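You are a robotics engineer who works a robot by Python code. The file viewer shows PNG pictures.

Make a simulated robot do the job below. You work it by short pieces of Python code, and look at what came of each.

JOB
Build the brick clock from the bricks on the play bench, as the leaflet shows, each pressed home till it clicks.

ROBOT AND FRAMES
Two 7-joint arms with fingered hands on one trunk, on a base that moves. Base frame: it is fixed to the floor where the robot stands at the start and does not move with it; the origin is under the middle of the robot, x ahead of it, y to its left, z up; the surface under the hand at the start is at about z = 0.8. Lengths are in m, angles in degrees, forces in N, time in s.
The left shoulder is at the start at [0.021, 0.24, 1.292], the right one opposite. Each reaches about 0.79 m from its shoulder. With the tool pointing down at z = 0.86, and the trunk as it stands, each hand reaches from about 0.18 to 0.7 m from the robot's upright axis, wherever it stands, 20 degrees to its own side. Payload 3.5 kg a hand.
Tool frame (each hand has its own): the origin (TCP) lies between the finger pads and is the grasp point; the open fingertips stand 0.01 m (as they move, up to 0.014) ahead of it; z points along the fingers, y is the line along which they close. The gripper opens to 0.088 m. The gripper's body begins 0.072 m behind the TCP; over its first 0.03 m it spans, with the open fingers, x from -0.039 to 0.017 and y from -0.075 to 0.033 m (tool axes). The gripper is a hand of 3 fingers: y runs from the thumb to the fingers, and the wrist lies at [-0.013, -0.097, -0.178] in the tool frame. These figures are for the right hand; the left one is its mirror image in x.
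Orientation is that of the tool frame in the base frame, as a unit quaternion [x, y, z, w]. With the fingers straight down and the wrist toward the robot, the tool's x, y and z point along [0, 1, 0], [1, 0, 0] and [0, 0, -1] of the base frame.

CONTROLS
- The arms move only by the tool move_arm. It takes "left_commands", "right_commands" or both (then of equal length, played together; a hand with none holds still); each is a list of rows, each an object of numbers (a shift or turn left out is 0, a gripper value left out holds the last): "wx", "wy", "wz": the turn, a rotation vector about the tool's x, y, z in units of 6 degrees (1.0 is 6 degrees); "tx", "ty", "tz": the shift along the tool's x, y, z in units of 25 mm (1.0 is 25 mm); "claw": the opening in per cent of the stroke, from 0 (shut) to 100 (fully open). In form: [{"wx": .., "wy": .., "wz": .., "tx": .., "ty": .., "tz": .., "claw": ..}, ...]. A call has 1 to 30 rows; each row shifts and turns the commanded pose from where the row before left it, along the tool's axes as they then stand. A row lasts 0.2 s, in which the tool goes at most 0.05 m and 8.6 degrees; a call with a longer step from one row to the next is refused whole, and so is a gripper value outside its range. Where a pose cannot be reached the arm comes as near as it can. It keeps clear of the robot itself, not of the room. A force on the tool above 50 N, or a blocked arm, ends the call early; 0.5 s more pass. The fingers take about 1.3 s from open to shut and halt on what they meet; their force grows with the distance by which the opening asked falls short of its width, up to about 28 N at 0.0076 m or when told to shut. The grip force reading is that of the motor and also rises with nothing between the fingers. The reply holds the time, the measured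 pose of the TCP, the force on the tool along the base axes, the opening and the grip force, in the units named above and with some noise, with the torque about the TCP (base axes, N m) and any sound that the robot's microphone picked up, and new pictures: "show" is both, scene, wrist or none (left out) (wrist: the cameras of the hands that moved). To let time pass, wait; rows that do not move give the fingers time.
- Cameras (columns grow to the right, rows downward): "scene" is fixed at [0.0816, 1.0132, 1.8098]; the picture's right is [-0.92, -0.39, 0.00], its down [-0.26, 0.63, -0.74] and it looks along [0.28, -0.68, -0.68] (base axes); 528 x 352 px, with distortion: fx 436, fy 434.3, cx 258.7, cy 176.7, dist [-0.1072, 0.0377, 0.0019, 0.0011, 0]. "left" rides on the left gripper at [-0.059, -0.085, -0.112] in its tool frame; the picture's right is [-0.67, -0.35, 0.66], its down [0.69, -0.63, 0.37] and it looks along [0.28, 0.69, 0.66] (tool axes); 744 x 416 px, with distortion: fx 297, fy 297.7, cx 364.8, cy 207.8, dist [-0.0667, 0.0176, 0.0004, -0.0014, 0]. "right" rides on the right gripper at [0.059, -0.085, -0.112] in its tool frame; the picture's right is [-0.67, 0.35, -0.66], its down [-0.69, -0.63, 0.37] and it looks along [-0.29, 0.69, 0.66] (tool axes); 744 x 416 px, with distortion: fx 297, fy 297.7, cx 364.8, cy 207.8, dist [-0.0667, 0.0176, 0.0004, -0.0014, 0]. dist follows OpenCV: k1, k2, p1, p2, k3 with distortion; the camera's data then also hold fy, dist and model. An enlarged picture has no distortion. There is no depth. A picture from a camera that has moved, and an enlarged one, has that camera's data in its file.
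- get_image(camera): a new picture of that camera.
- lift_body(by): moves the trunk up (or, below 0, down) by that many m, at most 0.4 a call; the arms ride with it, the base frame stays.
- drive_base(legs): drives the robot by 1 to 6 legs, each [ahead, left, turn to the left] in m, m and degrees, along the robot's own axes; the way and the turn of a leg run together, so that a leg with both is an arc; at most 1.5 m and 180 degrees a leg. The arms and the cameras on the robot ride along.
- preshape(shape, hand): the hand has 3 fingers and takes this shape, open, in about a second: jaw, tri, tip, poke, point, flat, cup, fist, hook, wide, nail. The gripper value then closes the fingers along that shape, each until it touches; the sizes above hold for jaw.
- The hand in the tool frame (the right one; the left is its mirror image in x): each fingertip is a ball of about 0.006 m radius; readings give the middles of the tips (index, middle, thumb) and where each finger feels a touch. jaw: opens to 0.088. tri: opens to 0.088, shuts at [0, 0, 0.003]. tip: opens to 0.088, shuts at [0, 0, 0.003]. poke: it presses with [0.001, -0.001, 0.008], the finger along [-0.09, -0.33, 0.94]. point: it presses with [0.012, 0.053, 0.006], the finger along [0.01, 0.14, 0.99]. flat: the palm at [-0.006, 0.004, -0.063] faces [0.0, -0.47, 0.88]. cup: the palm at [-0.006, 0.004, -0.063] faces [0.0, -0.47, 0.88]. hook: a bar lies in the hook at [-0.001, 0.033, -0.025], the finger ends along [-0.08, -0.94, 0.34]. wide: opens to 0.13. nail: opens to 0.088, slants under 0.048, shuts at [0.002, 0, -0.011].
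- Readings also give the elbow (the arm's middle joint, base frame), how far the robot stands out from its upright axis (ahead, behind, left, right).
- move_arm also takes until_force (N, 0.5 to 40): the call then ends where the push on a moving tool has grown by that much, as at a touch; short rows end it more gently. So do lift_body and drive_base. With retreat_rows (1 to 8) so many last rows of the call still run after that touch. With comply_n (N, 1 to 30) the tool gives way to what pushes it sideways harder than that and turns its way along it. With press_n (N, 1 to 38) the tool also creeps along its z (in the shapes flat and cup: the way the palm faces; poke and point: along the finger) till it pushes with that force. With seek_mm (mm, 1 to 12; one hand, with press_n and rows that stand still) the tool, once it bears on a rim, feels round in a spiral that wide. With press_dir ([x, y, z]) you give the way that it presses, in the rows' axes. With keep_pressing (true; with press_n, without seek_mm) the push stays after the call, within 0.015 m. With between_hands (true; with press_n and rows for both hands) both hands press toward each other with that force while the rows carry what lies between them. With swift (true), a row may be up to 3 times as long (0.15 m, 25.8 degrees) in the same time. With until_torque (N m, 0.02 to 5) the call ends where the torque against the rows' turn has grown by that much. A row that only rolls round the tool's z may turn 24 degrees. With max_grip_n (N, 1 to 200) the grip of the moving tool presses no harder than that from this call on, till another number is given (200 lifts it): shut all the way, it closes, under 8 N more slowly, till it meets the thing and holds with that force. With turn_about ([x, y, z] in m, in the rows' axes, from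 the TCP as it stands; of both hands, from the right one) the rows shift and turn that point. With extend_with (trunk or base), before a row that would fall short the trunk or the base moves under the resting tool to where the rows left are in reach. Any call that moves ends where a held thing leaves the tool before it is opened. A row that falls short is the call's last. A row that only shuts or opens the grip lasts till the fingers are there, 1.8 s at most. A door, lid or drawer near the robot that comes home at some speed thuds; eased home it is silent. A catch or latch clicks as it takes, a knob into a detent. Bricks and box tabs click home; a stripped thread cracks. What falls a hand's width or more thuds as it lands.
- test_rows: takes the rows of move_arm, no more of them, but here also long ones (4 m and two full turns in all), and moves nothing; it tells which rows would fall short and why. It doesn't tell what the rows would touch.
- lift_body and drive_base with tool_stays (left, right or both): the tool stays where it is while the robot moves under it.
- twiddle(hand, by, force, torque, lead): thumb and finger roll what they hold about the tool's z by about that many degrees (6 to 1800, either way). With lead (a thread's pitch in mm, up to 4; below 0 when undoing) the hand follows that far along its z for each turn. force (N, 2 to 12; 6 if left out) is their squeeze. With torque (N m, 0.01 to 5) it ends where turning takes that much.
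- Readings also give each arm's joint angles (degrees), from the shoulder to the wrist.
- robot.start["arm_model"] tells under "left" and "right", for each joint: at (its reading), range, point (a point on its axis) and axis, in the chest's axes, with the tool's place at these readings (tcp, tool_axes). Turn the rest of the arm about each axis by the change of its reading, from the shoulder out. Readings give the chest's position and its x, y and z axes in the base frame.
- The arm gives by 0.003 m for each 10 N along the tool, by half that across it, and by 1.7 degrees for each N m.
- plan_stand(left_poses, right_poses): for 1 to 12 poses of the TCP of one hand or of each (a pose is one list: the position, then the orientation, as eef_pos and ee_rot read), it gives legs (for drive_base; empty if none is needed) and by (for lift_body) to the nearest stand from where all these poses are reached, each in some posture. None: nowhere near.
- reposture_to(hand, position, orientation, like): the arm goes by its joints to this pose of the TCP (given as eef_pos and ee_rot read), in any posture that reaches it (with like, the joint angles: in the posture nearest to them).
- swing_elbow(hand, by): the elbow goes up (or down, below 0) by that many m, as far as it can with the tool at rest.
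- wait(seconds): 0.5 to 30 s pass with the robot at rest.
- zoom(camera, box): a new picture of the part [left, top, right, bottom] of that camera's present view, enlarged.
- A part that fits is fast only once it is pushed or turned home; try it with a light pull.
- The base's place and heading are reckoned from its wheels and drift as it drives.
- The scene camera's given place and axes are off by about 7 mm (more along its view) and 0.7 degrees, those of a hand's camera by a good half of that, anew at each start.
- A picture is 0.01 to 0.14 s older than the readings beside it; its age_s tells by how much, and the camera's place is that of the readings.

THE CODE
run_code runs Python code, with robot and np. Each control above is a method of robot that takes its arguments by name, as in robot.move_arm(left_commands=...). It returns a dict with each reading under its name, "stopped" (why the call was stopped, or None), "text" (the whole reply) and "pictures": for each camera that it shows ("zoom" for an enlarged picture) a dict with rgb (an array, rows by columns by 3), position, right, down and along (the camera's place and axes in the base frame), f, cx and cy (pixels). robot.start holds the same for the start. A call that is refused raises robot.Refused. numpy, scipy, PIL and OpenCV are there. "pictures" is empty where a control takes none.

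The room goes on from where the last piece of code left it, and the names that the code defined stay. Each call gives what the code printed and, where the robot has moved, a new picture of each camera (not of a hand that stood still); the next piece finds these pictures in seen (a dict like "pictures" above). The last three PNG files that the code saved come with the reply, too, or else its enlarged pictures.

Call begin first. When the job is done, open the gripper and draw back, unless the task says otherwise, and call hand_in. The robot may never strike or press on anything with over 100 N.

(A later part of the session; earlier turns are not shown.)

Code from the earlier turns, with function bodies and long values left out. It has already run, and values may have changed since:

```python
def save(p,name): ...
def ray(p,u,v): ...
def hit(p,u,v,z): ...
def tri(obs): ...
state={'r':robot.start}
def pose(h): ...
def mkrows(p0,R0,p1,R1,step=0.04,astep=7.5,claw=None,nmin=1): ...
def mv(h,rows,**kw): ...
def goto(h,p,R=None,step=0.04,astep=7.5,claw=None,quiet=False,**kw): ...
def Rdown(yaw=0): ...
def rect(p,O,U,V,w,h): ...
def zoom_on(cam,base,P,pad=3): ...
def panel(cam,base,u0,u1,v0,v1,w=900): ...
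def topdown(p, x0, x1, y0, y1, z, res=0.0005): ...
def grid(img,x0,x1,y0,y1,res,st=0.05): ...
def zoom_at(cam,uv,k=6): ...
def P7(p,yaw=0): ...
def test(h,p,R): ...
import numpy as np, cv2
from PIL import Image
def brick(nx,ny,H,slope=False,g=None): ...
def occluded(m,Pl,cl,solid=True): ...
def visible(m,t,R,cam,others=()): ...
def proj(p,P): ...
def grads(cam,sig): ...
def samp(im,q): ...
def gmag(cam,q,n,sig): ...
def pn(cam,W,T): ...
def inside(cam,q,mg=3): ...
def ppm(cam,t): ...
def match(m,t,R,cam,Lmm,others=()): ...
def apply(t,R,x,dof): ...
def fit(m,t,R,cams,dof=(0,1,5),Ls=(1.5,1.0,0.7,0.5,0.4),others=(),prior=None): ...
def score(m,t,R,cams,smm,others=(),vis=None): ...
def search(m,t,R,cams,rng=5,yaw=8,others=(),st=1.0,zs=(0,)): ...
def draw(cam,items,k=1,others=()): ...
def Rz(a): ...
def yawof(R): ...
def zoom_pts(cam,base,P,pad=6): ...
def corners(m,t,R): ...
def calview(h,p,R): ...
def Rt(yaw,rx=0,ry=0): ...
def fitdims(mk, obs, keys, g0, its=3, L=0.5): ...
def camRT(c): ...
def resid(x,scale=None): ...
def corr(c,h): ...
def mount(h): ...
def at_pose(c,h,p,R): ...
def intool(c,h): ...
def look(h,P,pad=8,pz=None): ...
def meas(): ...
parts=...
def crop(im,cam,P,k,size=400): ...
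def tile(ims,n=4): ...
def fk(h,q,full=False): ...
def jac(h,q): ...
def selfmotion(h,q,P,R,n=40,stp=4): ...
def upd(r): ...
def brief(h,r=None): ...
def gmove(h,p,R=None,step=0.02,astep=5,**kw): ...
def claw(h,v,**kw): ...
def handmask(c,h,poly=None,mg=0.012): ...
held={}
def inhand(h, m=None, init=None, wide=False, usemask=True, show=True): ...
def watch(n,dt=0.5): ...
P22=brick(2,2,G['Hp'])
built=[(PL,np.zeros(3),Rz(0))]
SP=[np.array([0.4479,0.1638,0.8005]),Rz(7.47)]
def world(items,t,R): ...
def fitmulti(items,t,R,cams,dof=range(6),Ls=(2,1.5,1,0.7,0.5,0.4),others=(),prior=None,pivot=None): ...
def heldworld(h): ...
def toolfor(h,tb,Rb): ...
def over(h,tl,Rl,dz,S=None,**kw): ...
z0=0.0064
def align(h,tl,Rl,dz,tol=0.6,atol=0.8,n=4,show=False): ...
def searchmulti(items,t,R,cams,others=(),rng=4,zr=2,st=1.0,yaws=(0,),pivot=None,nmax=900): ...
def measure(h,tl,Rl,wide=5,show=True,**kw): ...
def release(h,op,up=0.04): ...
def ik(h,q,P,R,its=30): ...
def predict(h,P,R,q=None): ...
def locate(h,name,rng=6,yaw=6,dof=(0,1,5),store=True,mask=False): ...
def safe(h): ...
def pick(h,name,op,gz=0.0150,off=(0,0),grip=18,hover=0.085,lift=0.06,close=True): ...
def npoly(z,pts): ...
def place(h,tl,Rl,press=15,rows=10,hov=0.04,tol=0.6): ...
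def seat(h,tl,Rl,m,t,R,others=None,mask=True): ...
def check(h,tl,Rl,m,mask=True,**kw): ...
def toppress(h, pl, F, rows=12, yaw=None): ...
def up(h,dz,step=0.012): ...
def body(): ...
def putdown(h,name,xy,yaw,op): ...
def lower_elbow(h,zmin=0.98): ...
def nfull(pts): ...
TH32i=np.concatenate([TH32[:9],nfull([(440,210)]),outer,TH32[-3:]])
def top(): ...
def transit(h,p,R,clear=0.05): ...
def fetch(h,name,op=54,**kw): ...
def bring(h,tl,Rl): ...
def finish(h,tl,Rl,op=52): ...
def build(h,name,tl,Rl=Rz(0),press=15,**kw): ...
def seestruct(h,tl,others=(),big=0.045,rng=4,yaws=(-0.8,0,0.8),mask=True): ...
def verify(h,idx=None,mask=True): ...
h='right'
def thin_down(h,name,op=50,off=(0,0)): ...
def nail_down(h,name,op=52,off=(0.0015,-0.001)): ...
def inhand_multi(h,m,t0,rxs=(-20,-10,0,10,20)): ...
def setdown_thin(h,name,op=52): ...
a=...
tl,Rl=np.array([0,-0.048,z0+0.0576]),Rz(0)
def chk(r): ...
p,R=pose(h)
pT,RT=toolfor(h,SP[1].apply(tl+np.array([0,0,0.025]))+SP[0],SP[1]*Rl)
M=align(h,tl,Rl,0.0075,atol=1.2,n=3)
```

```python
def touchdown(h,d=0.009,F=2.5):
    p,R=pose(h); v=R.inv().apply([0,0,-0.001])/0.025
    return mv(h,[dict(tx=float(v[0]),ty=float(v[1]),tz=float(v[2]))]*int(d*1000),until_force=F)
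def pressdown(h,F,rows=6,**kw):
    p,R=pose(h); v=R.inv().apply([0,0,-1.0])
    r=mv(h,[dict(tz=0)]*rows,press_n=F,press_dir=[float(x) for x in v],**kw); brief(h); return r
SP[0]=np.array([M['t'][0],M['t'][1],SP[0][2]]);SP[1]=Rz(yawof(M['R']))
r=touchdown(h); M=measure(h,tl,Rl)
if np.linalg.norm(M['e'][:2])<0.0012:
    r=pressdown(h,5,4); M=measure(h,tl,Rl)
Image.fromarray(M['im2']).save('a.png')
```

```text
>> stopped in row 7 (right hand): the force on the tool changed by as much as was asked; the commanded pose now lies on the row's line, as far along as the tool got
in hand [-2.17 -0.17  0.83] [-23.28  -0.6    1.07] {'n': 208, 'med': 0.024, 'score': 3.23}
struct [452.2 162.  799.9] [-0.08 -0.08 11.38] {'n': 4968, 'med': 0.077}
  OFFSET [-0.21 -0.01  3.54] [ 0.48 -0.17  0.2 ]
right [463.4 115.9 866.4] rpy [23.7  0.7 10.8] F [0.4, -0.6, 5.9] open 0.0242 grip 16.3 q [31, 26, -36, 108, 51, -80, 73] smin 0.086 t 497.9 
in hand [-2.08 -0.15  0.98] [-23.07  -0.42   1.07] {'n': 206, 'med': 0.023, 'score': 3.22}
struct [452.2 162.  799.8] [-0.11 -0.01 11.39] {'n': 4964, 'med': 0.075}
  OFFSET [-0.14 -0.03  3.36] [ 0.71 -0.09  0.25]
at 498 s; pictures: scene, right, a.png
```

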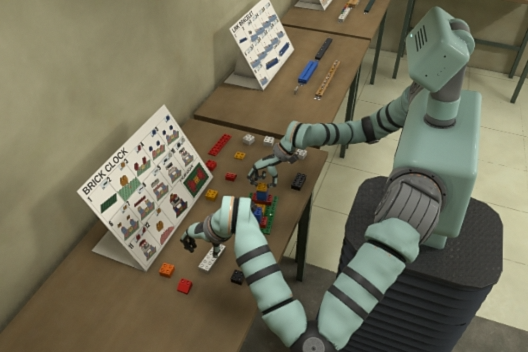

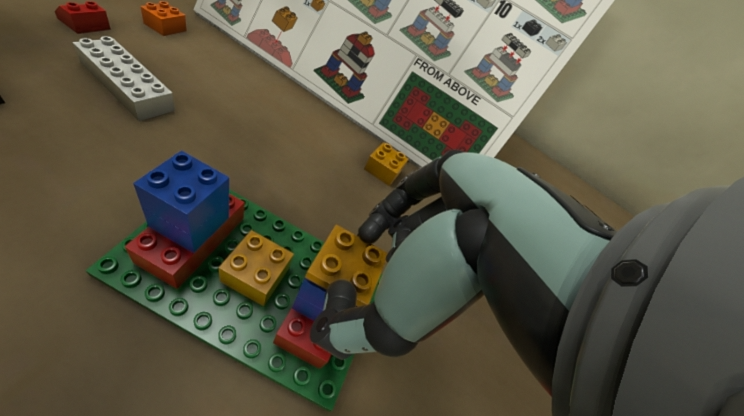

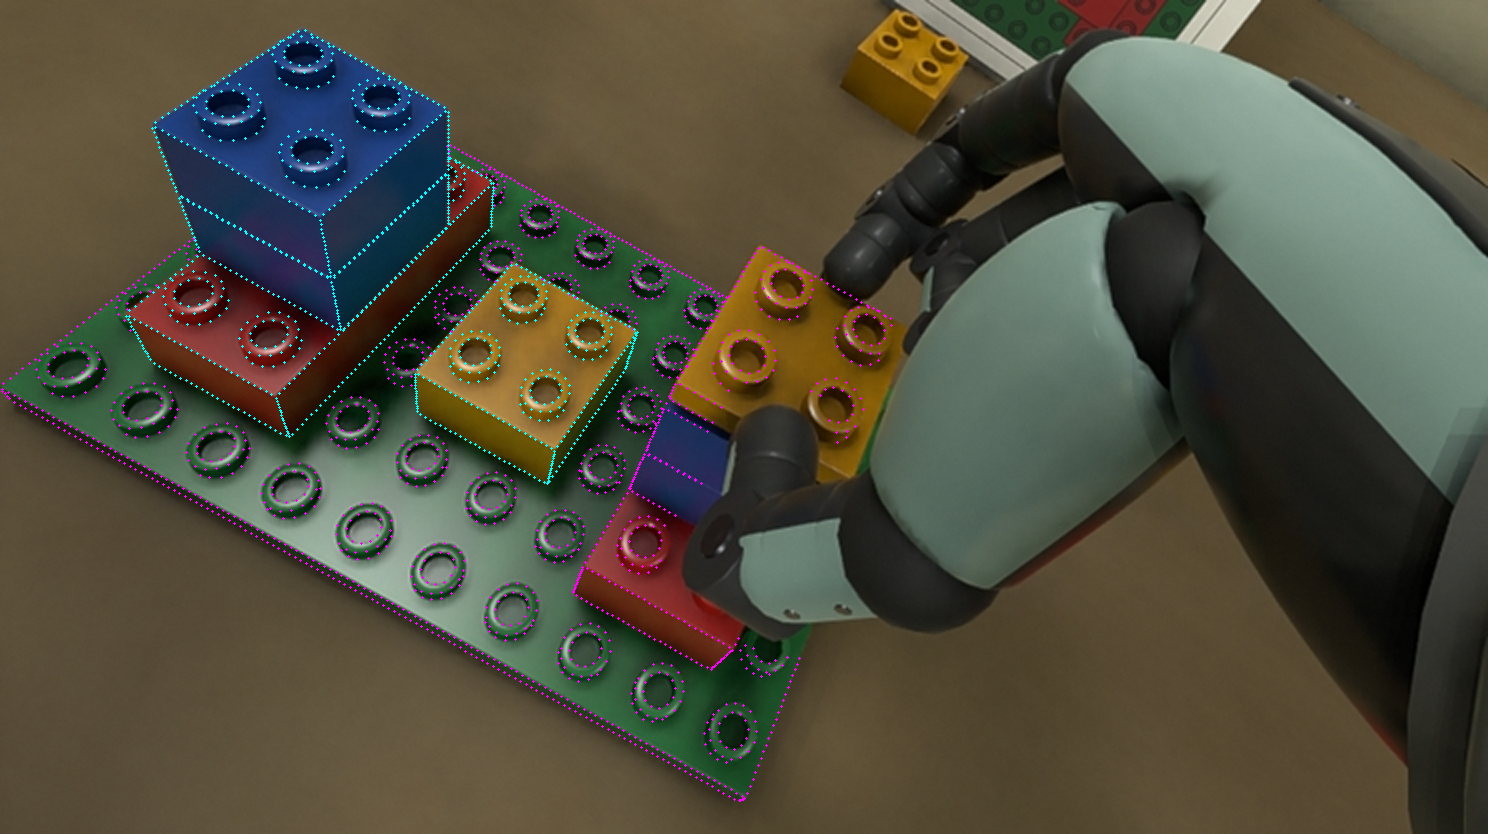

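```python
r=pressdown(h,14,8); M=measure(h,tl,Rl)
Image.fromarray(M['im2']).save('a.png')
```

```text
right [462.4 116.  864.6] rpy [23.9  0.6 10.7] F [-1.4, -0.3, 14.0] open 0.0254 grip 16.4 q [30, 26, -36, 108, 51, -79, 72] smin 0.086 t 499.8 
in hand [-2.01  0.53  1.94] [-19.55  -0.15   0.87] {'n': 210, 'med': 0.022, 'score': 3.23}
struct [451.3 162.5 801.2] [ 0.07  0.05 11.28] {'n': 4974, 'med': 0.075}
  OFFSET [-0.29  0.07  1.5 ] [4.3  0.09 0.21]
at 500 s; pictures: scene, right, a.png
```

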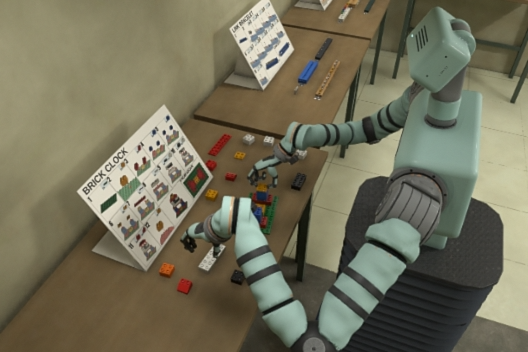

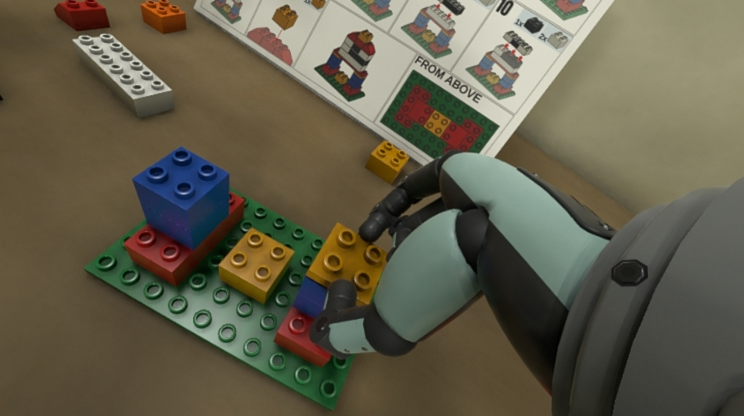

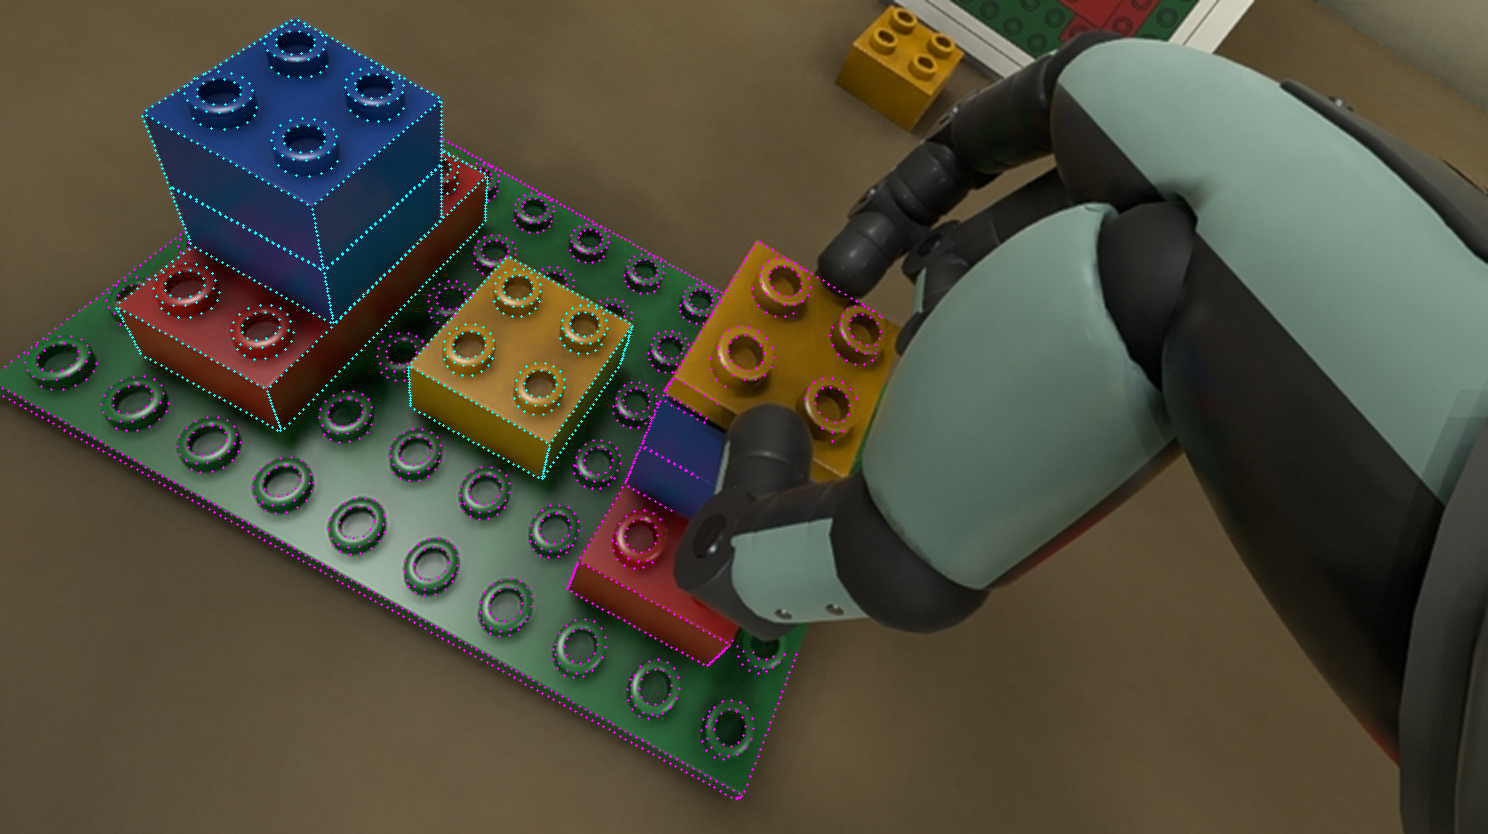

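```python
r=pressdown(h,19,8); M=measure(h,tl,Rl)
Image.fromarray(M['im2']).save('a.png')
```

```text
>> heard: click
right [463.5 115.3 859.6] rpy [23.7  0.3 11. ] F [-0.5, -0.5, 18.1] open 0.0264 grip 16.6 q [30, 26, -37, 107, 51, -78, 72] smin 0.086 t 501.6 
in hand [-2.08  1.07  2.98] [-23.65  -0.26   0.58] {'n': 211, 'med': 0.023, 'score': 3.21}
struct [452.4 161.8 798.6] [-0.08 -0.15 11.28] {'n': 4949, 'med': 0.073}
  OFFSET [-0.07 -0.04  0.11] [ 0.14 -0.07  0.14]
at 502 s; pictures: scene, a.png
```

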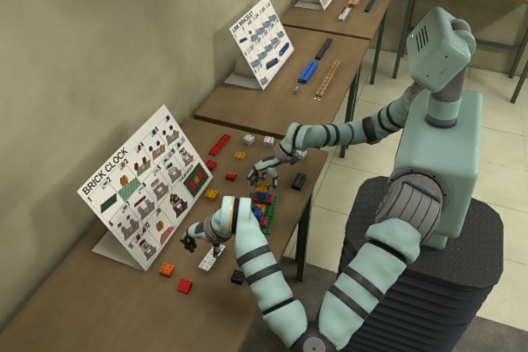

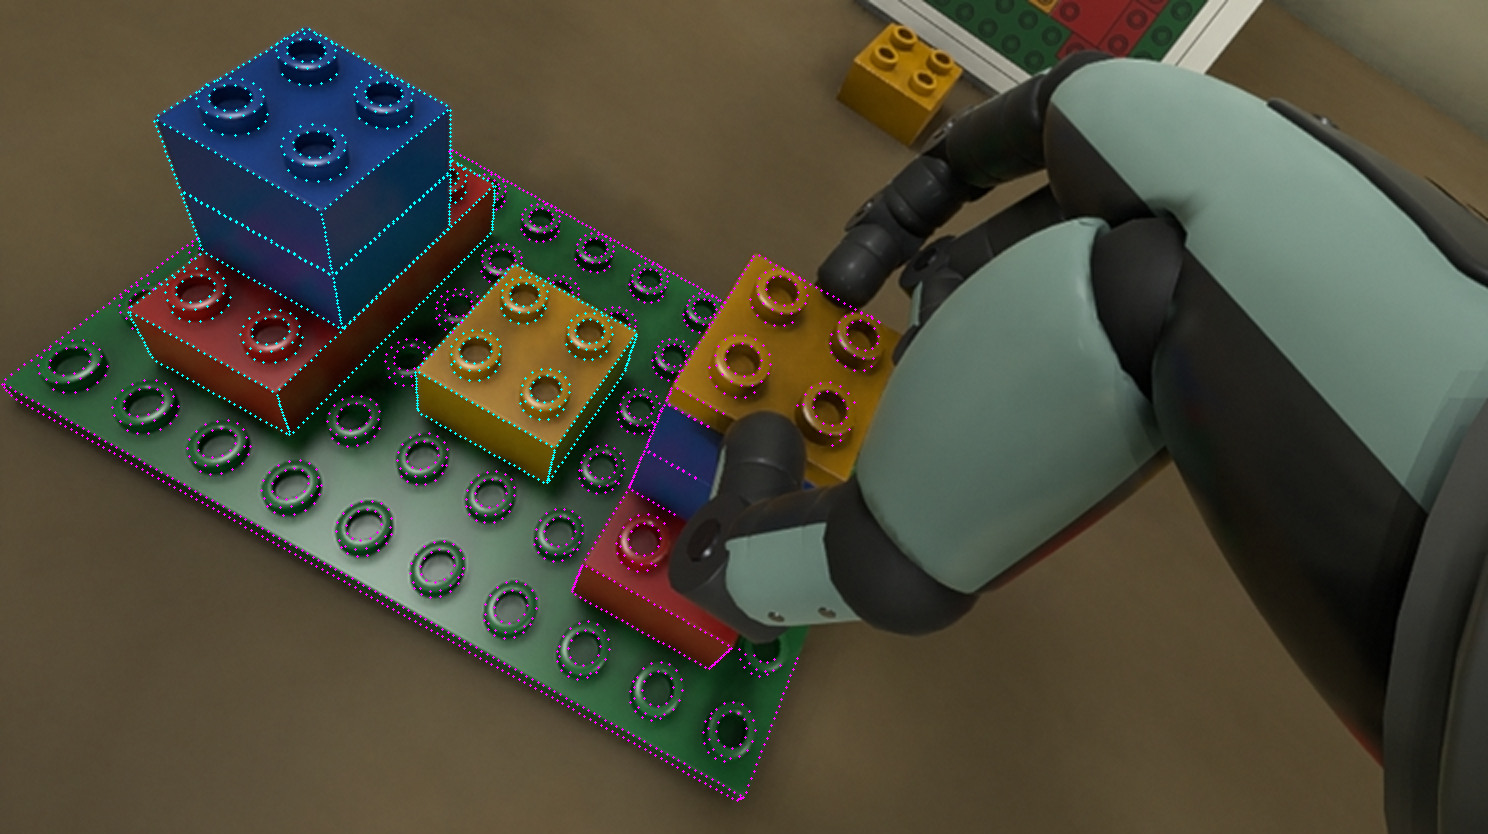

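```python
def release(h,op,up=0.04):
    upd(robot.wait(seconds=0.5)); F=state['r'][h+'_mean force']
    if F[2]>4:
        p,R=pose(h); v=R.inv().apply([0,0,float(F[2]-2)*0.0003/2])/0.025
        mv(h,[dict(tx=float(v[0]),ty=float(v[1]),tz=float(v[2]))]*2+[dict(tz=0)]*2); print('eased',F,state['r'][h+'_wrist_force'])
    claw(h,op); mv(h,[dict(tz=0)]); brief(h)
    p,R=pose(h); gmove(h,p+[0,0,0.02],R,step=0.005,quiet=True); gmove(h,p+[0,0,up],R,step=0.012)
im=finish(h,tl,Rl,op=53); Image.fromarray(im).save('a.png')
m,t,R=parts['yp1']; transit(h,t+[0,0,0.1],Rdown(yawof(R)))
predict(h,t+[0,0,-0.004],Rdown(yawof(R)))
def nail_pick(h,name,grip=16,off=(0.002,-0.0005)):
    nail_down(h,name,off=off); m=parts[name][0]
    mv(h,[dict(tz=0)]*3,press_n=5)
    r=mv(h,[dict(claw=0)]+[dict(tz=0)]*4,press_n=5,max_grip_n=grip); brief(h); print(r[h+'_fingertips'],r.get(h+'_touch'))
    a=inhand_multi(h,m,np.array([-0.003,0,0.005]),rxs=(0,))
    r=mv(h,[dict(tz=-0.32)]*2+[dict(tz=0)]*2); brief(h); print(r[h+'_fingertips'],r.get(h+'_touch'))
    b=inhand_multi(h,m,np.array([-0.003,0,0.004]),rxs=(-10,0,10))
    return tile([a,b])
Image.fromarray(nail_pick(h,'yp1')).save('b.png')
```

```text
eased [-0.65, -0.29, 17.95] [1.1, -0.1, 8.8]
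right [462.8 117.  861.8] rpy [23.7  0.5 11. ] F [0.3, -0.4, -0.3] open 0.0462 grip 0.2 q [30, 26, -37, 108, 51, -79, 72] smin 0.086 t 505.6 
right [463.1 117.1 918. ] rpy [23.7  0.5 10.9] F [0.6, -1.1, -0.4] open 0.0462 grip 0.1 q [35, 28, -34, 114, 58, -90, 80] smin 0.083 t 508.3 
struct [452.4 162.7 800.8] [-0.18 -0.07 11.02] {'n': 5163, 'med': 0.086}
SEAT [-0.12 -0.01 -0.09] [ 0.77 -0.08  0.22] {'n': 84, 'med': 0.018, 'score': 3.42}
predict [ 45.  30. -36.  65.  46. -62.  45.] smin 0.073 err 0.0000
right [626.8 -66.9 869.7] rpy [-0.3 -0.2  4.1] F [0.3, 0.0, -0.6] open 0.0462 grip 0.0 q [48, 35, -32, 76, 54, -76, 51] smin 0.087 t 513.1 
yp1 [625.6 -66.8 800.1] [0.  0.  4.1] {'n': 312, 'med': 0.03, 'score': 3.24}
right [627.1 -67.6 825.6] rpy [0.1 0.1 4.1] F [-1.3, 0.0, -0.5] open 0.0462 grip 0.0 q [46, 32, -34, 70, 50, -68, 47] smin 0.079 t 515.1 
yp1 [625.5 -66.8 800.5] [0.   0.   4.11] {'n': 285, 'med': 0.03, 'score': 2.81}
right [627.4 -66.6 802.5] rpy [-0.1  0.1  4.1] F [-0.5, 1.3, -0.8] open 0.0462 grip 0.1 q [46, 30, -35, 66, 47, -64, 46] smin 0.074 t 516.8 
   >> stopped in row 9 (right hand): the force on the tool changed by as much as was asked; the commanded pose now lies on the row's line, as far along as the tool got
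right [627.9 -66.4 796.9] rpy [-0.1  0.1  4.1] F [0.0, 0.0, 0.6] open 0.0458 grip 0.1 q [46, 30, -35, 65, 47, -62, 45] smin 0.073 t 519.1 stopped in row 9 (right hand): the force on the tool changed by as much as was asked; the commanded pose now lies on the row's line, as far along as the tool got
[[-0.0001, 0.0291, -0.0111], [-0.0074, -0.0031, -0.0401], [-0.0004, -0.0302, -0.0109]] None
right [628.5 -65.5 795.2] rpy [0.  0.  4.1] F [0.3, -0.9, 3.6] open 0.0277 grip 16.6 q [46, 30, -35, 64, 46, -62, 45] smin 0.072 t 521.3 
[[0.0026, 0.0191, -0.0111], [-0.0075, -0.0028, -0.0437], [0.0007, -0.0215, -0.0118]] [[-0.0001, 0.0148, -0.0083], None, [-0.0012, -0.0171, -0.0077]]
in hand [-1.18 -0.06  5.31] [-0.14 -0.29 -0.01] {'n': 204, 'med': 0.025, 'score': 3.14}
right [629.5 -68.9 809.1] rpy [0.  0.2 4.1] F [0.5, 0.4, 0.2] open 0.0256 grip 15.9 q [46, 31, -34, 67, 48, -65, 46] smin 0.076 t 522.3 
[[0.0011, 0.0183, -0.0099], [-0.007, -0.0022, -0.0493], [0.0013, -0.0211, -0.0111]] [[-0.0014, 0.0155, -0.0082], None, [-0.0011, -0.0168, -0.0076]]
in hand [-1.58 -0.08  4.22] [-2.94  0.28 -0.46] {'n': 211, 'med': 0.031, 'score': 3.13}
at 522 s; pictures: scene, right, a.png, b.png
```

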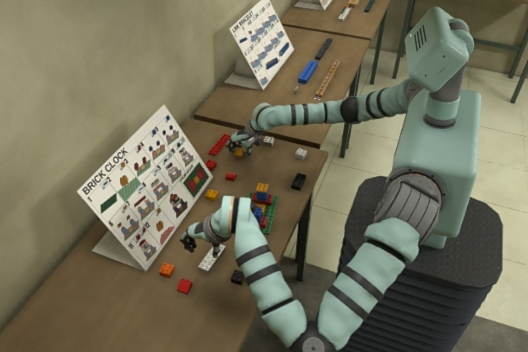

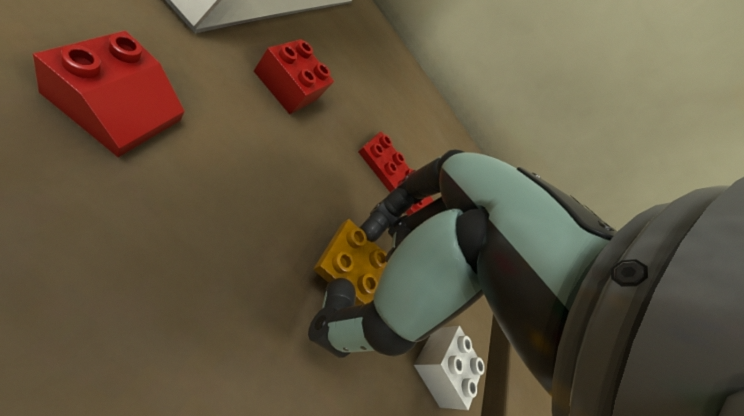

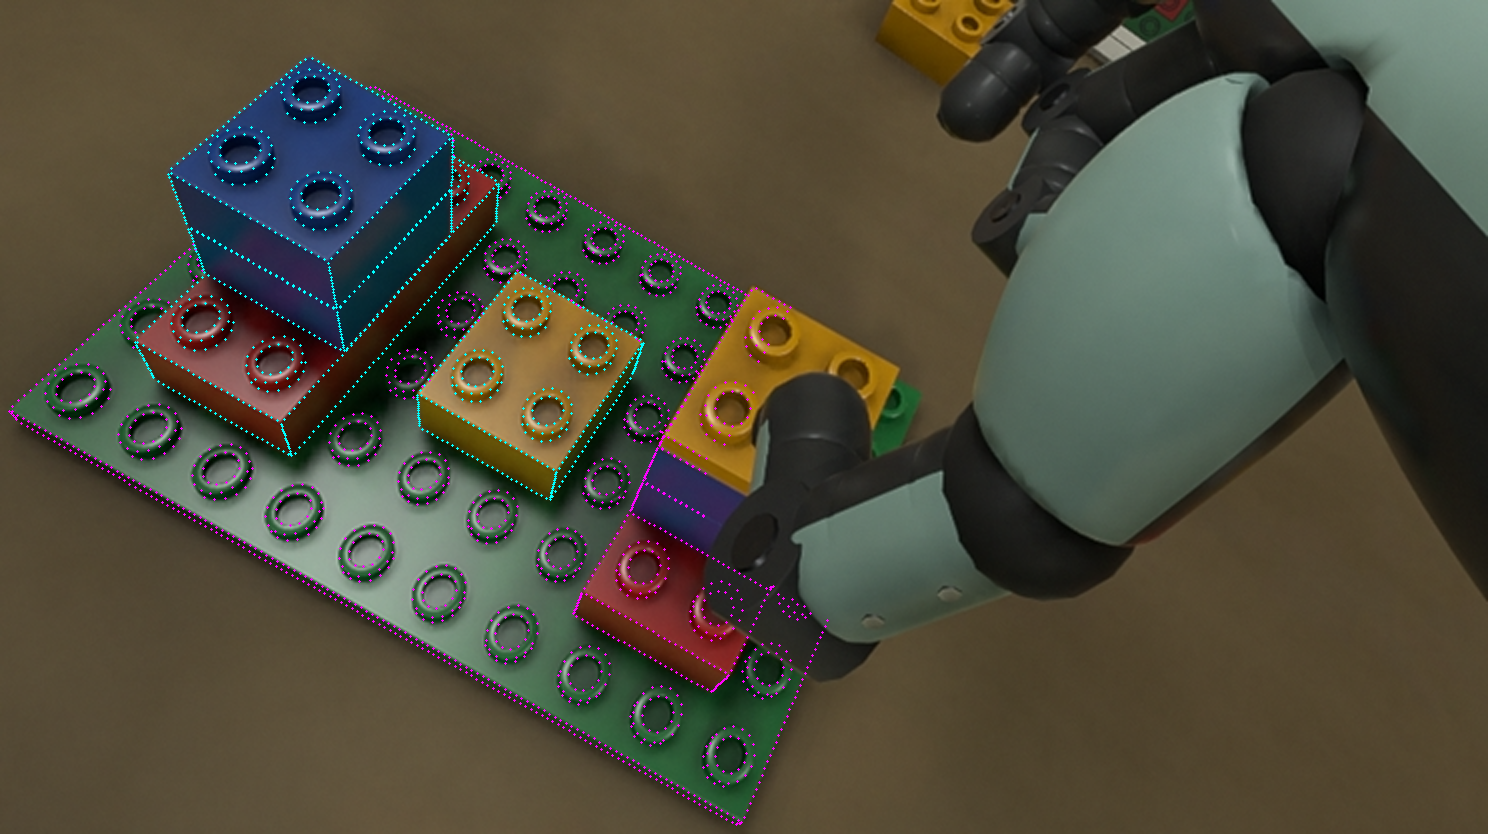

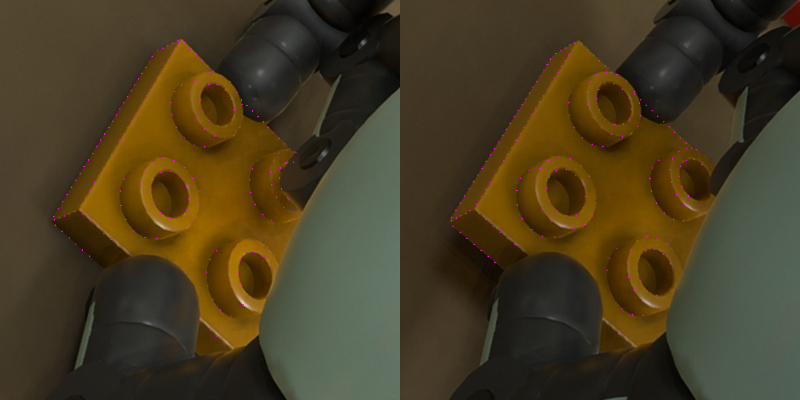

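```python
tl,Rl=np.array([0,0.048,z0+0.0576]),Rz(0)
p,R=pose(h)
chk(gmove(h,[p[0]-0.02,p[1]+0.01,0.90],R,step=0.016)); inhand(h,wide=4)
chk(over(h,tl,Rl,0.032,step=0.022,astep=3)); safe(h)
inhand_multi(h,P22,held[h][1])
M=measure(h,tl,Rl)
chk(over(h,tl,Rl,0.009,S=(M['t'],M['R']),step=0.006))
M=align(h,tl,Rl,0.0075,atol=1.2,n=4)
Image.fromarray(M['im2']).save('a.png')
assert np.linalg.norm(M['e'][:2])<0.0012
SP[0]=np.array([M['t'][0],M['t'][1],SP[0][2]]);SP[1]=Rz(yawof(M['R']))
r=touchdown(h); M=measure(h,tl,Rl)
assert np.linalg.norm(M['e'][:2])<0.0012
r=pressdown(h,18,10); M=measure(h,tl,Rl)
Image.fromarray(M['im2']).save('a.png')
```

```text
right [607.1 -56.6 902.2] rpy [0.  0.2 4.1] F [0.4, -0.4, -0.2] open 0.025 grip 16.0 q [46, 36, -30, 85, 56, -85, 57] smin 0.096 t 523.9 
in hand [-1.35 -0.49  3.41] [-10.98  -0.7   -0.24] {'n': 218, 'med': 0.019, 'score': 3.11}
right [446.4 210.9 890.4] rpy [11.1  0.4 11.5] F [-0.3, -0.2, -0.4] open 0.0251 grip 16.1 q [44, 13, -48, 104, 46, -102, 91] smin 0.088 t 527.5 
in hand [-1.77 -0.51  3.47] [-15.31  -0.41  -0.76] {'n': 218, 'med': 0.035, 'score': 3.17}
in hand [-1.69 -0.52  3.38] [-15.09  -0.41  -0.55] {'n': 218, 'med': 0.028, 'score': 3.18}
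struct [453.  162.6 800. ] [-0.1  -0.14 11.14] {'n': 4153, 'med': 0.086}
  OFFSET [ 1.46 -0.66 29.73] [-3.93  0.28 -0.3 ]
right [443.  211.6 869. ] rpy [15.1  0.3 11.7] F [0.3, 0.0, -0.1] open 0.0251 grip 15.9 q [41, 14, -50, 103, 43, -93, 88] smin 0.090 t 528.7 
  OFFSET [-0.34  0.21  8.19] [-1.36  0.04 -0.  ]
  OFFSET [0.13 0.04 7.77] [-0.6  -0.1  -0.06]
   >> stopped in row 7 (right hand): the force on the tool changed by as much as was asked; the commanded pose now lies on the row's line, as far along as the tool got
in hand [-1.61 -0.57  3.17] [-15.9   -0.42  -0.86] {'n': 210, 'med': 0.025, 'score': 3.25}
struct [452.1 161.6 800. ] [ 0.11 -0.07 11.02] {'n': 3915, 'med': 0.092}
  OFFSET [ 0.01 -0.01  3.4 ] [ 0.26 -0.05 -0.14]
right [443.8 212.  857.4] rpy [16.4  0.  11.8] F [-3.0, -1.4, 16.8] open 0.0278 grip 16.3 q [40, 15, -50, 101, 41, -88, 87] smin 0.091 t 533.4 
in hand [-0.52  0.68  7.63] [-16.5   -3.18  -0.16] {'n': 214, 'med': 0.033, 'score': 3.26}
struct [452.8 163.3 800. ] [ 0.03 -0.13 10.92] {'n': 3770, 'med': 0.09}
  OFFSET [0.09 0.02 0.9 ] [-0.07 -2.86 -0.17]
at 533 s; pictures: scene, right, a.png
```

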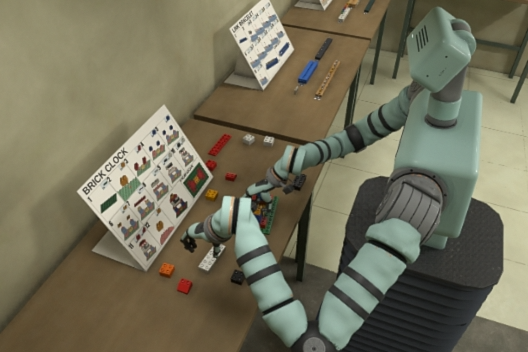

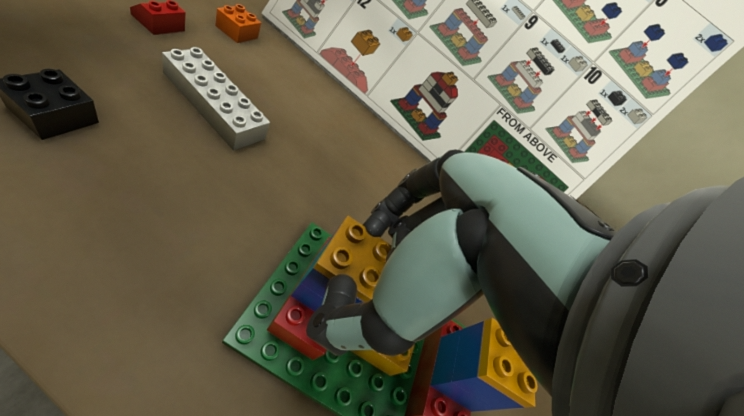

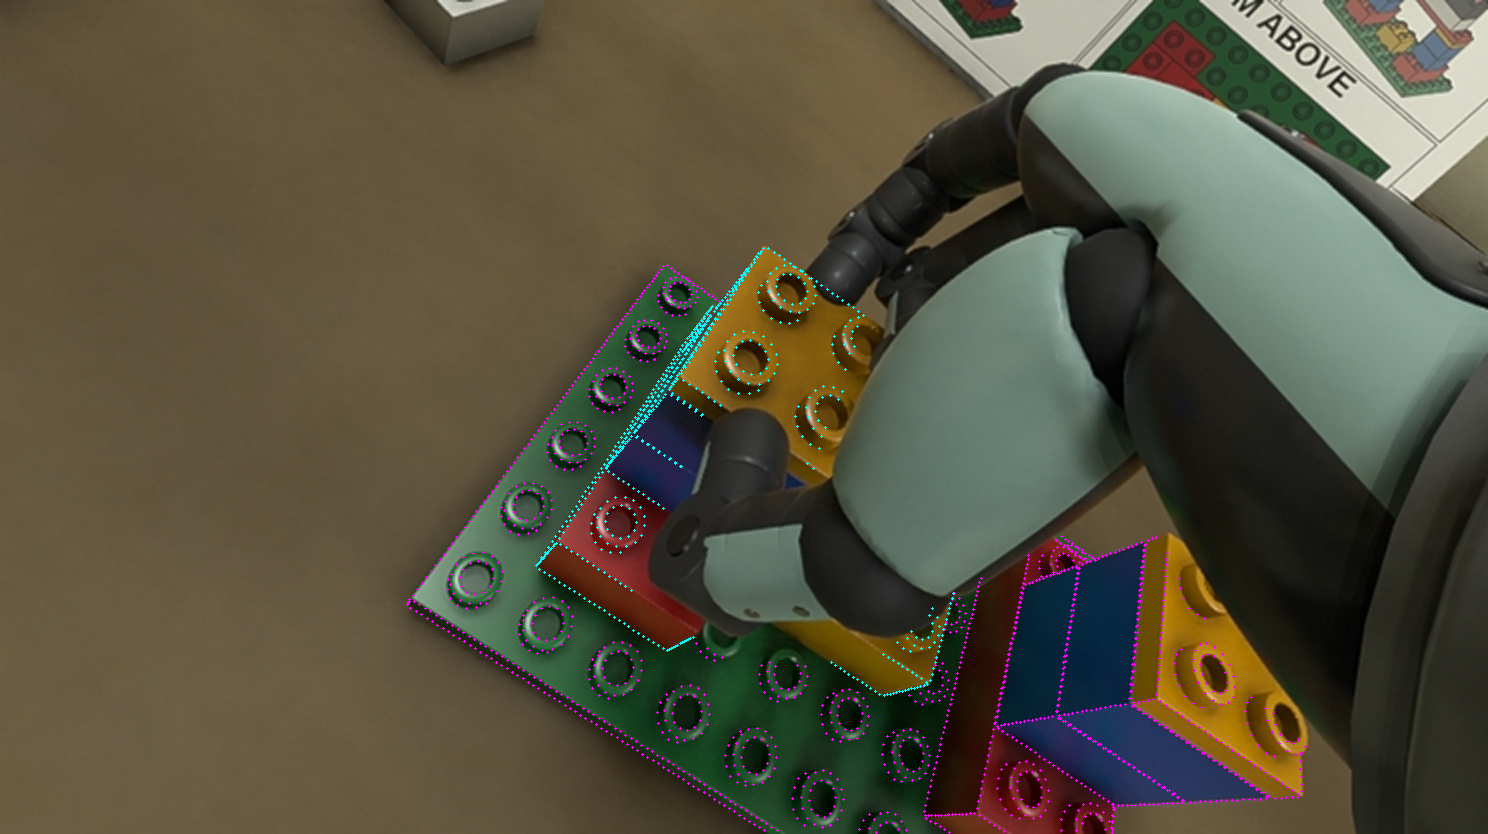

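```python
release(h,53,0.06)
upd(robot.preshape(shape='jaw',hand=h)); claw(h,0,max_grip_n=18); THUMB=TH32i
gmove(h,SP[1].apply(tl)+SP[0]+[0,0,0.07],Rdown(yawof(SP[1])))
im=check(h,tl,Rl,P22)
ok=toppress(h,tl+[0.002,0,0.0064+0.0045+0.001],18,rows=9)
up(h,0.055)
im=check(h,tl,Rl,P22); Image.fromarray(im).save('a.png')
```

```text
eased [-2.05, -0.19, 15.99] [-1.6, 0.3, 8.1]
right [443.7 210.6 859.8] rpy [16.4  0.  11.7] F [0.6, -1.1, 1.4] open 0.0469 grip 0.0 q [40, 15, -50, 102, 41, -89, 87] smin 0.091 t 537.6 
right [444.5 208.6 920.7] rpy [16.4  0.1 11.7] F [0.1, 0.4, 0.3] open 0.0469 grip 0.0 q [43, 14, -44, 108, 50, -103, 91] smin 0.084 t 540.1 
right [441.6 211.1 934.1] rpy [ 0.  -0.4 11.3] F [0.4, -0.3, -0.2] open 0.0 grip 17.4 q [55, 12, -53, 105, 59, -123, 104] smin 0.078 t 545.9 
struct [452.7 163.5 799.7] [ 0.04 -0.29 11.04] {'n': 5151, 'med': 0.092}
SEAT [ 0.18 -0.23  0.83] [ 0.23 -3.1   0.04] {'n': 286, 'med': 0.032, 'score': 3.24}
   >> stopped in row 7 (right hand): the force on the tool changed by as much as was asked; the commanded pose now lies on the row's line, as far along as the tool got
right [445.4 214.9 884.9] rpy [ 0.3  0.2 11. ] F [0.5, -0.4, 0.2] open 0.0 grip 17.9 q [52, 12, -58, 100, 50, -111, 100] smin 0.088 t 551.5 stopped in row 7 (right hand): the force on the tool changed by as much as was asked; the commanded pose now lies on the row's line, as far along as the tool got
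   >> heard: click
right [445.6 213.3 881.2] rpy [ 0.1 -0.3 11. ] F [-1.1, -0.8, 18.7] open 0.0 grip 17.5 q [52, 12, -58, 99, 49, -110, 100] smin 0.089 t 553.5 
[[0.004, -0.0035, 0.0001], [-0.0104, -0.0005, 0.002], [-0.0013, 0.0056, -0.002]] [None, [-0.0089, 0.0037, 0.0026], None]
right [445.7 211.9 937.1] rpy [ 0.3 -0.2 11.3] F [1.0, 0.3, 0.4] open 0.0 grip 18.2 q [57, 13, -54, 104, 60, -120, 105] smin 0.079 t 555.7 
struct [453.  161.5 800.9] [-0.11 -0.05 10.86] {'n': 5324, 'med': 0.09}
SEAT [ 0.01 -0.02  0.43] [0.18 0.34 0.01] {'n': 285, 'med': 0.032, 'score': 3.27}
at 556 s; pictures: scene, right, a.png
```

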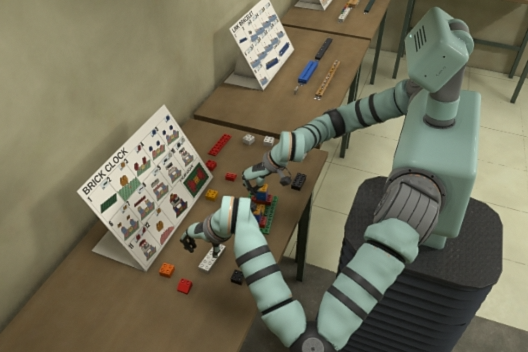

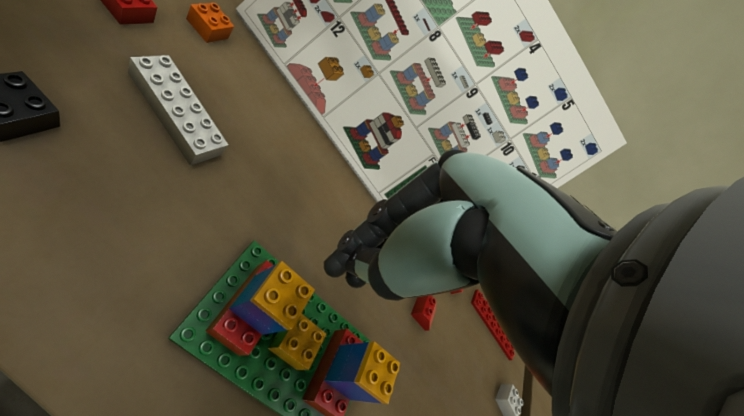

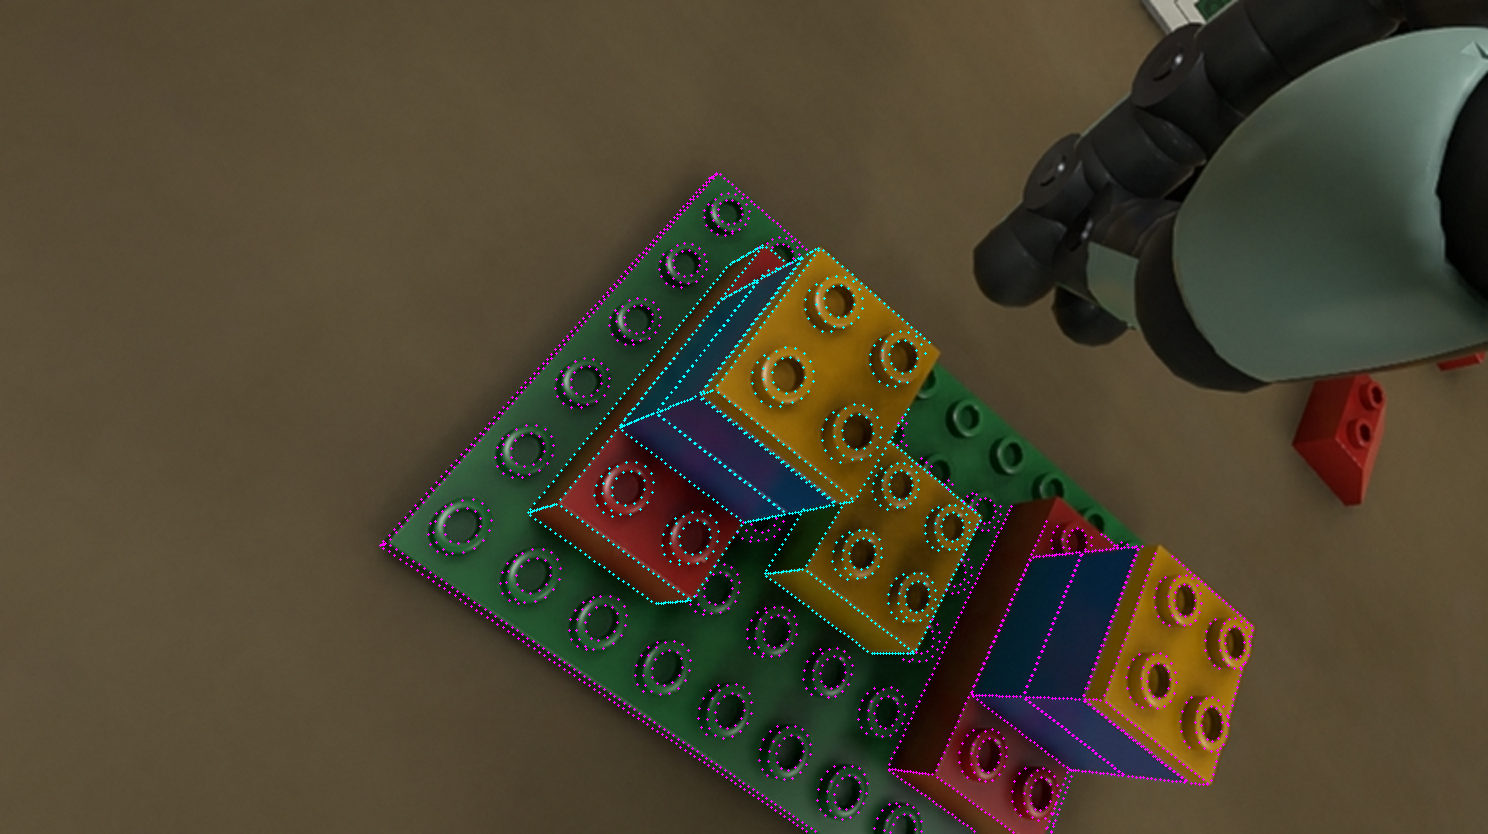

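```python
built.append((P22,tl,Rl))
claw(h,54)
gmove(h,[0.47,0.12,0.99],Rdown(5),step=0.03); gmove(h,[0.58,-0.08,1.07],Rdown(0),step=0.035)
gmove('left',[0.50,0.52,1.07],Rdown(0),step=0.03)
upd(robot.lift_body(by=-0.14)); body(); brief('left'); brief('right')
for n in('r22','r28'):
    m,t,R=parts[n]; q=predict(h,t+[0,0,0.0],Rdown(yawof(R))); print(fk(h,q,True)[2][3])
```

```text
right [471.5 121.8 989.8] rpy [ 0.2 -0.4  4.8] F [-0.1, 0.7, -0.5] open 0.0452 grip 0.1 q [57, 25, -44, 114, 74, -132, 110] smin 0.064 t 558.3 
right [ 578.1  -81.4 1070.6] rpy [-0.4  0.2  0.2] F [0.2, -0.3, -0.2] open 0.0452 grip 0.1 q [57, 45, -22, 99, 83, -118, 76] smin 0.087 t 560.3 
left [ 499.6  519.2 1071.4] rpy [ 0.  -0.2  0. ] F [0.3, 0.0, -0.3] open 0.045 grip 0.1 q [34, 65, -2, 110, 94, -109, 63] smin 0.083 t 561.6 
chest [0.056, 0.1491, 1.0465] pitch 15.9 travel [-0.132, 0.322] elbows [0.1517, 0.6714, 1.1244] [0.3137, -0.3121, 1.0235] base [0.0057, 0.1488, -0.2] out [0.634, 0.237, 0.598, 0.535]
left [500.9 518.1 932.2] rpy [-0.  -0.2  0.2] F [-0.4, 0.8, 0.7] open 0.045 grip 0.0 q [27, 108, -6, 121, 100, -66, 62] smin 0.016 t 563.8 
right [578.6 -81.8 933.4] rpy [-0.2  0.   0.1] F [-0.5, 0.3, 0.4] open 0.0452 grip 0.0 q [74, 69, -38, 113, 94, -105, 88] smin 0.080 t 563.8 
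predict [ 77.  37. -49.  77.  64. -88.  77.] smin 0.090 err 0.0000
[ 0.387  -0.1784  0.9486]
predict [ 72.  46. -41.  71.  68. -79.  58.] smin 0.079 err 0.0000
[ 0.3648 -0.2299  0.9518]
at 564 s; pictures: scene, right, left
```

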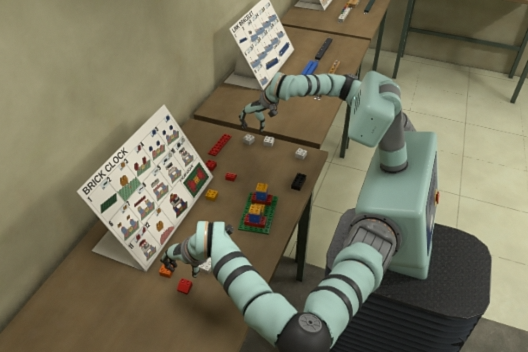

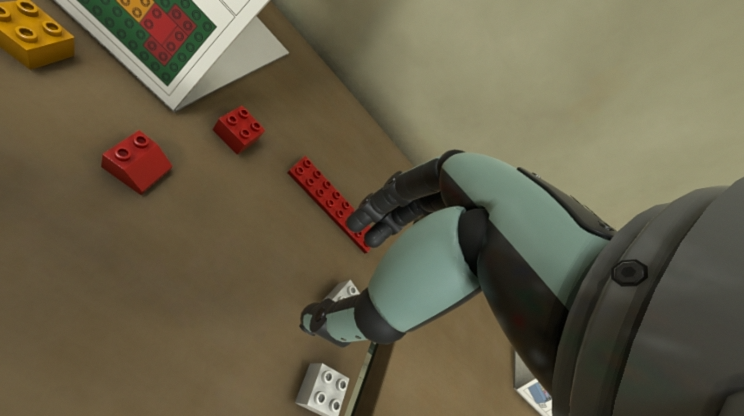

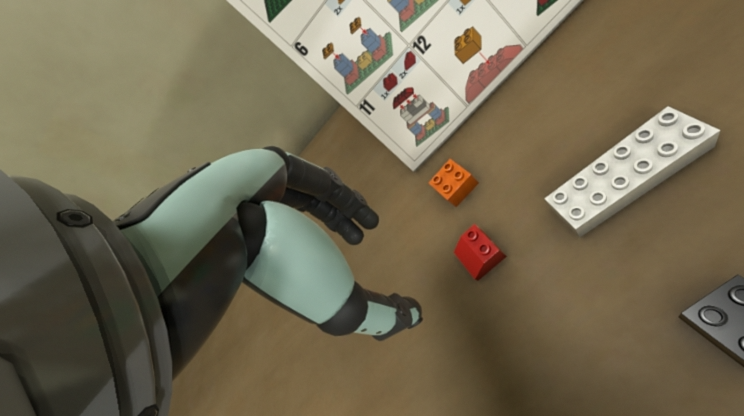

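```python
upd(robot.swing_elbow(hand='left',by=-0.16)); brief('left'); print(state['r']['left_elbow'])
m,t,R=parts['r22']
gmove(h,t+[0,0,0.11],Rdown(yawof(R)),step=0.025); safe(h)
pick(h,'r22',54,lift=0.075); inhand(h,wide=6)
gmove(h,[0.62,-0.04,0.895],Rdown(0),step=0.025)
im=putdown(h,'r22',(0.488,-0.158),0,52); Image.fromarray(im).save('a.png')
```

```text
left [500.1 519.4 931.6] rpy [-0.  -0.2  0.2] F [-0.5, -0.2, -0.7] open 0.045 grip 0.1 q [31, 73, 12, 121, 102, -111, 69] smin 0.079 t 565.1 
[0.1913, 0.6642, 0.9644]
right [693.2  27.3 909.6] rpy [-0.1  0.1 -0.8] F [0.2, -0.6, 0.6] open 0.0452 grip 0.1 q [88, 41, -46, 80, 79, -101, 81] smin 0.094 t 567.1 
right [691.2  27.6 885.5] rpy [-0.   0.2 -1.5] F [0.3, 0.0, 0.8] open 0.0452 grip 0.1 q [85, 41, -47, 80, 76, -99, 81] smin 0.094 t 568.2 
r22 [694.1  26.5 800.9] [ 0.    0.   -1.47] {'n': 342, 'med': 0.034, 'score': 3.2}
r22 [696.3  27.5 800.9] [ 0.    0.   -1.46] {'n': 320, 'med': 0.028, 'score': 2.76}
right [696.1  27.2 813.5] rpy [ 0.1 -0.2 -1.3] F [-0.4, 0.0, -0.4] open 0.0452 grip 0.1 q [79, 38, -49, 78, 66, -90, 79] smin 0.091 t 572.2 
right [696.2  27.2 813.7] rpy [ 0.2 -0.2 -1.3] F [0.7, 0.7, -0.4] open 0.0231 grip 17.7 q [79, 38, -49, 78, 66, -90, 79] smin 0.091 t 574.5 
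[[0.0045, 0.0179, 0.0033], [-0.0085, 0.0191, 0.0029], [-0.0003, -0.0201, 0.0019]]
right [694.8  27.7 887.8] rpy [ 0.1 -0.2 -1.3] F [-0.6, 0.5, -0.4] open 0.0231 grip 18.2 q [86, 41, -48, 79, 76, -98, 80] smin 0.093 t 576.7 
in hand [ -1.21   0.42 -14.  ] [-0.36  0.49 -0.58] {'n': 227, 'med': 0.031, 'score': 2.99}
right [623.3 -40.6 894.8] rpy [-0.2 -0.3 -0.3] F [1.4, -0.2, -0.4] open 0.0231 grip 18.2 q [76, 58, -43, 104, 84, -102, 87] smin 0.089 t 578.1 
right [ 488.  -156.6  895.5] rpy [ 0.6 -0.2  0.5] F [0.2, 0.2, 0.2] open 0.0232 grip 17.9 q [46, 97, -26, 131, 89, -76, 80] smin 0.049 t 580.3 
chest [0.0556, 0.1498, 1.0477] pitch 15.8 travel [-0.132, 0.322] elbows [0.1932, 0.668, 0.9619] [0.1868, -0.3794, 1.0838] base [0.0056, 0.1488, -0.1] out [0.557, 0.237, 0.593, 0.597]
predict [ 38.  89. -31. 130.  70. -72.  82.] smin 0.061 err 0.0000
in hand [ -1.18  -0.13 -13.84] [-0.39  1.21  0.29] {'n': 219, 'med': 0.035, 'score': 2.89}
right [ 488.8 -159.6  821.1] rpy [ 0.1 -1.1 -0.3] F [-0.1, 1.1, -0.3] open 0.0232 grip 17.5 q [38, 90, -30, 131, 70, -73, 84] smin 0.059 t 582.7 
   >> stopped in row 7 (right hand): the force on the tool changed by as much as was asked; the commanded pose now lies on the row's line, as far along as the tool got
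right [ 489.9 -160.2  813.3] rpy [ 0.1 -1.1 -0.3] F [-0.7, -0.3, 1.6] open 0.0239 grip 17.9 q [38, 89, -30, 131, 69, -73, 84] smin 0.060 t 584.5 stopped in row 7 (right hand): the force on the tool changed by as much as was asked; the commanded pose now lies on the row's line, as far along as the tool got
right [ 490.  -160.4  812.8] rpy [-0.1 -1.1 -0.3] F [0.6, -0.8, 1.2] open 0.0457 grip 0.1 q [38, 89, -30, 131, 69, -73, 84] smin 0.060 t 586.5 
right [ 490.3 -160.9  889.5] rpy [-0.1 -1.2 -0.3] F [0.2, -0.7, -0.3] open 0.0457 grip 0.1 q [46, 97, -26, 132, 86, -76, 82] smin 0.050 t 589.4 
r22 [ 487.6 -160.1  800.3] [ 0.   0.  -0.1] {'n': 340, 'med': 0.05, 'score': 3.13}
at 589 s; pictures: scene, right, a.png
```

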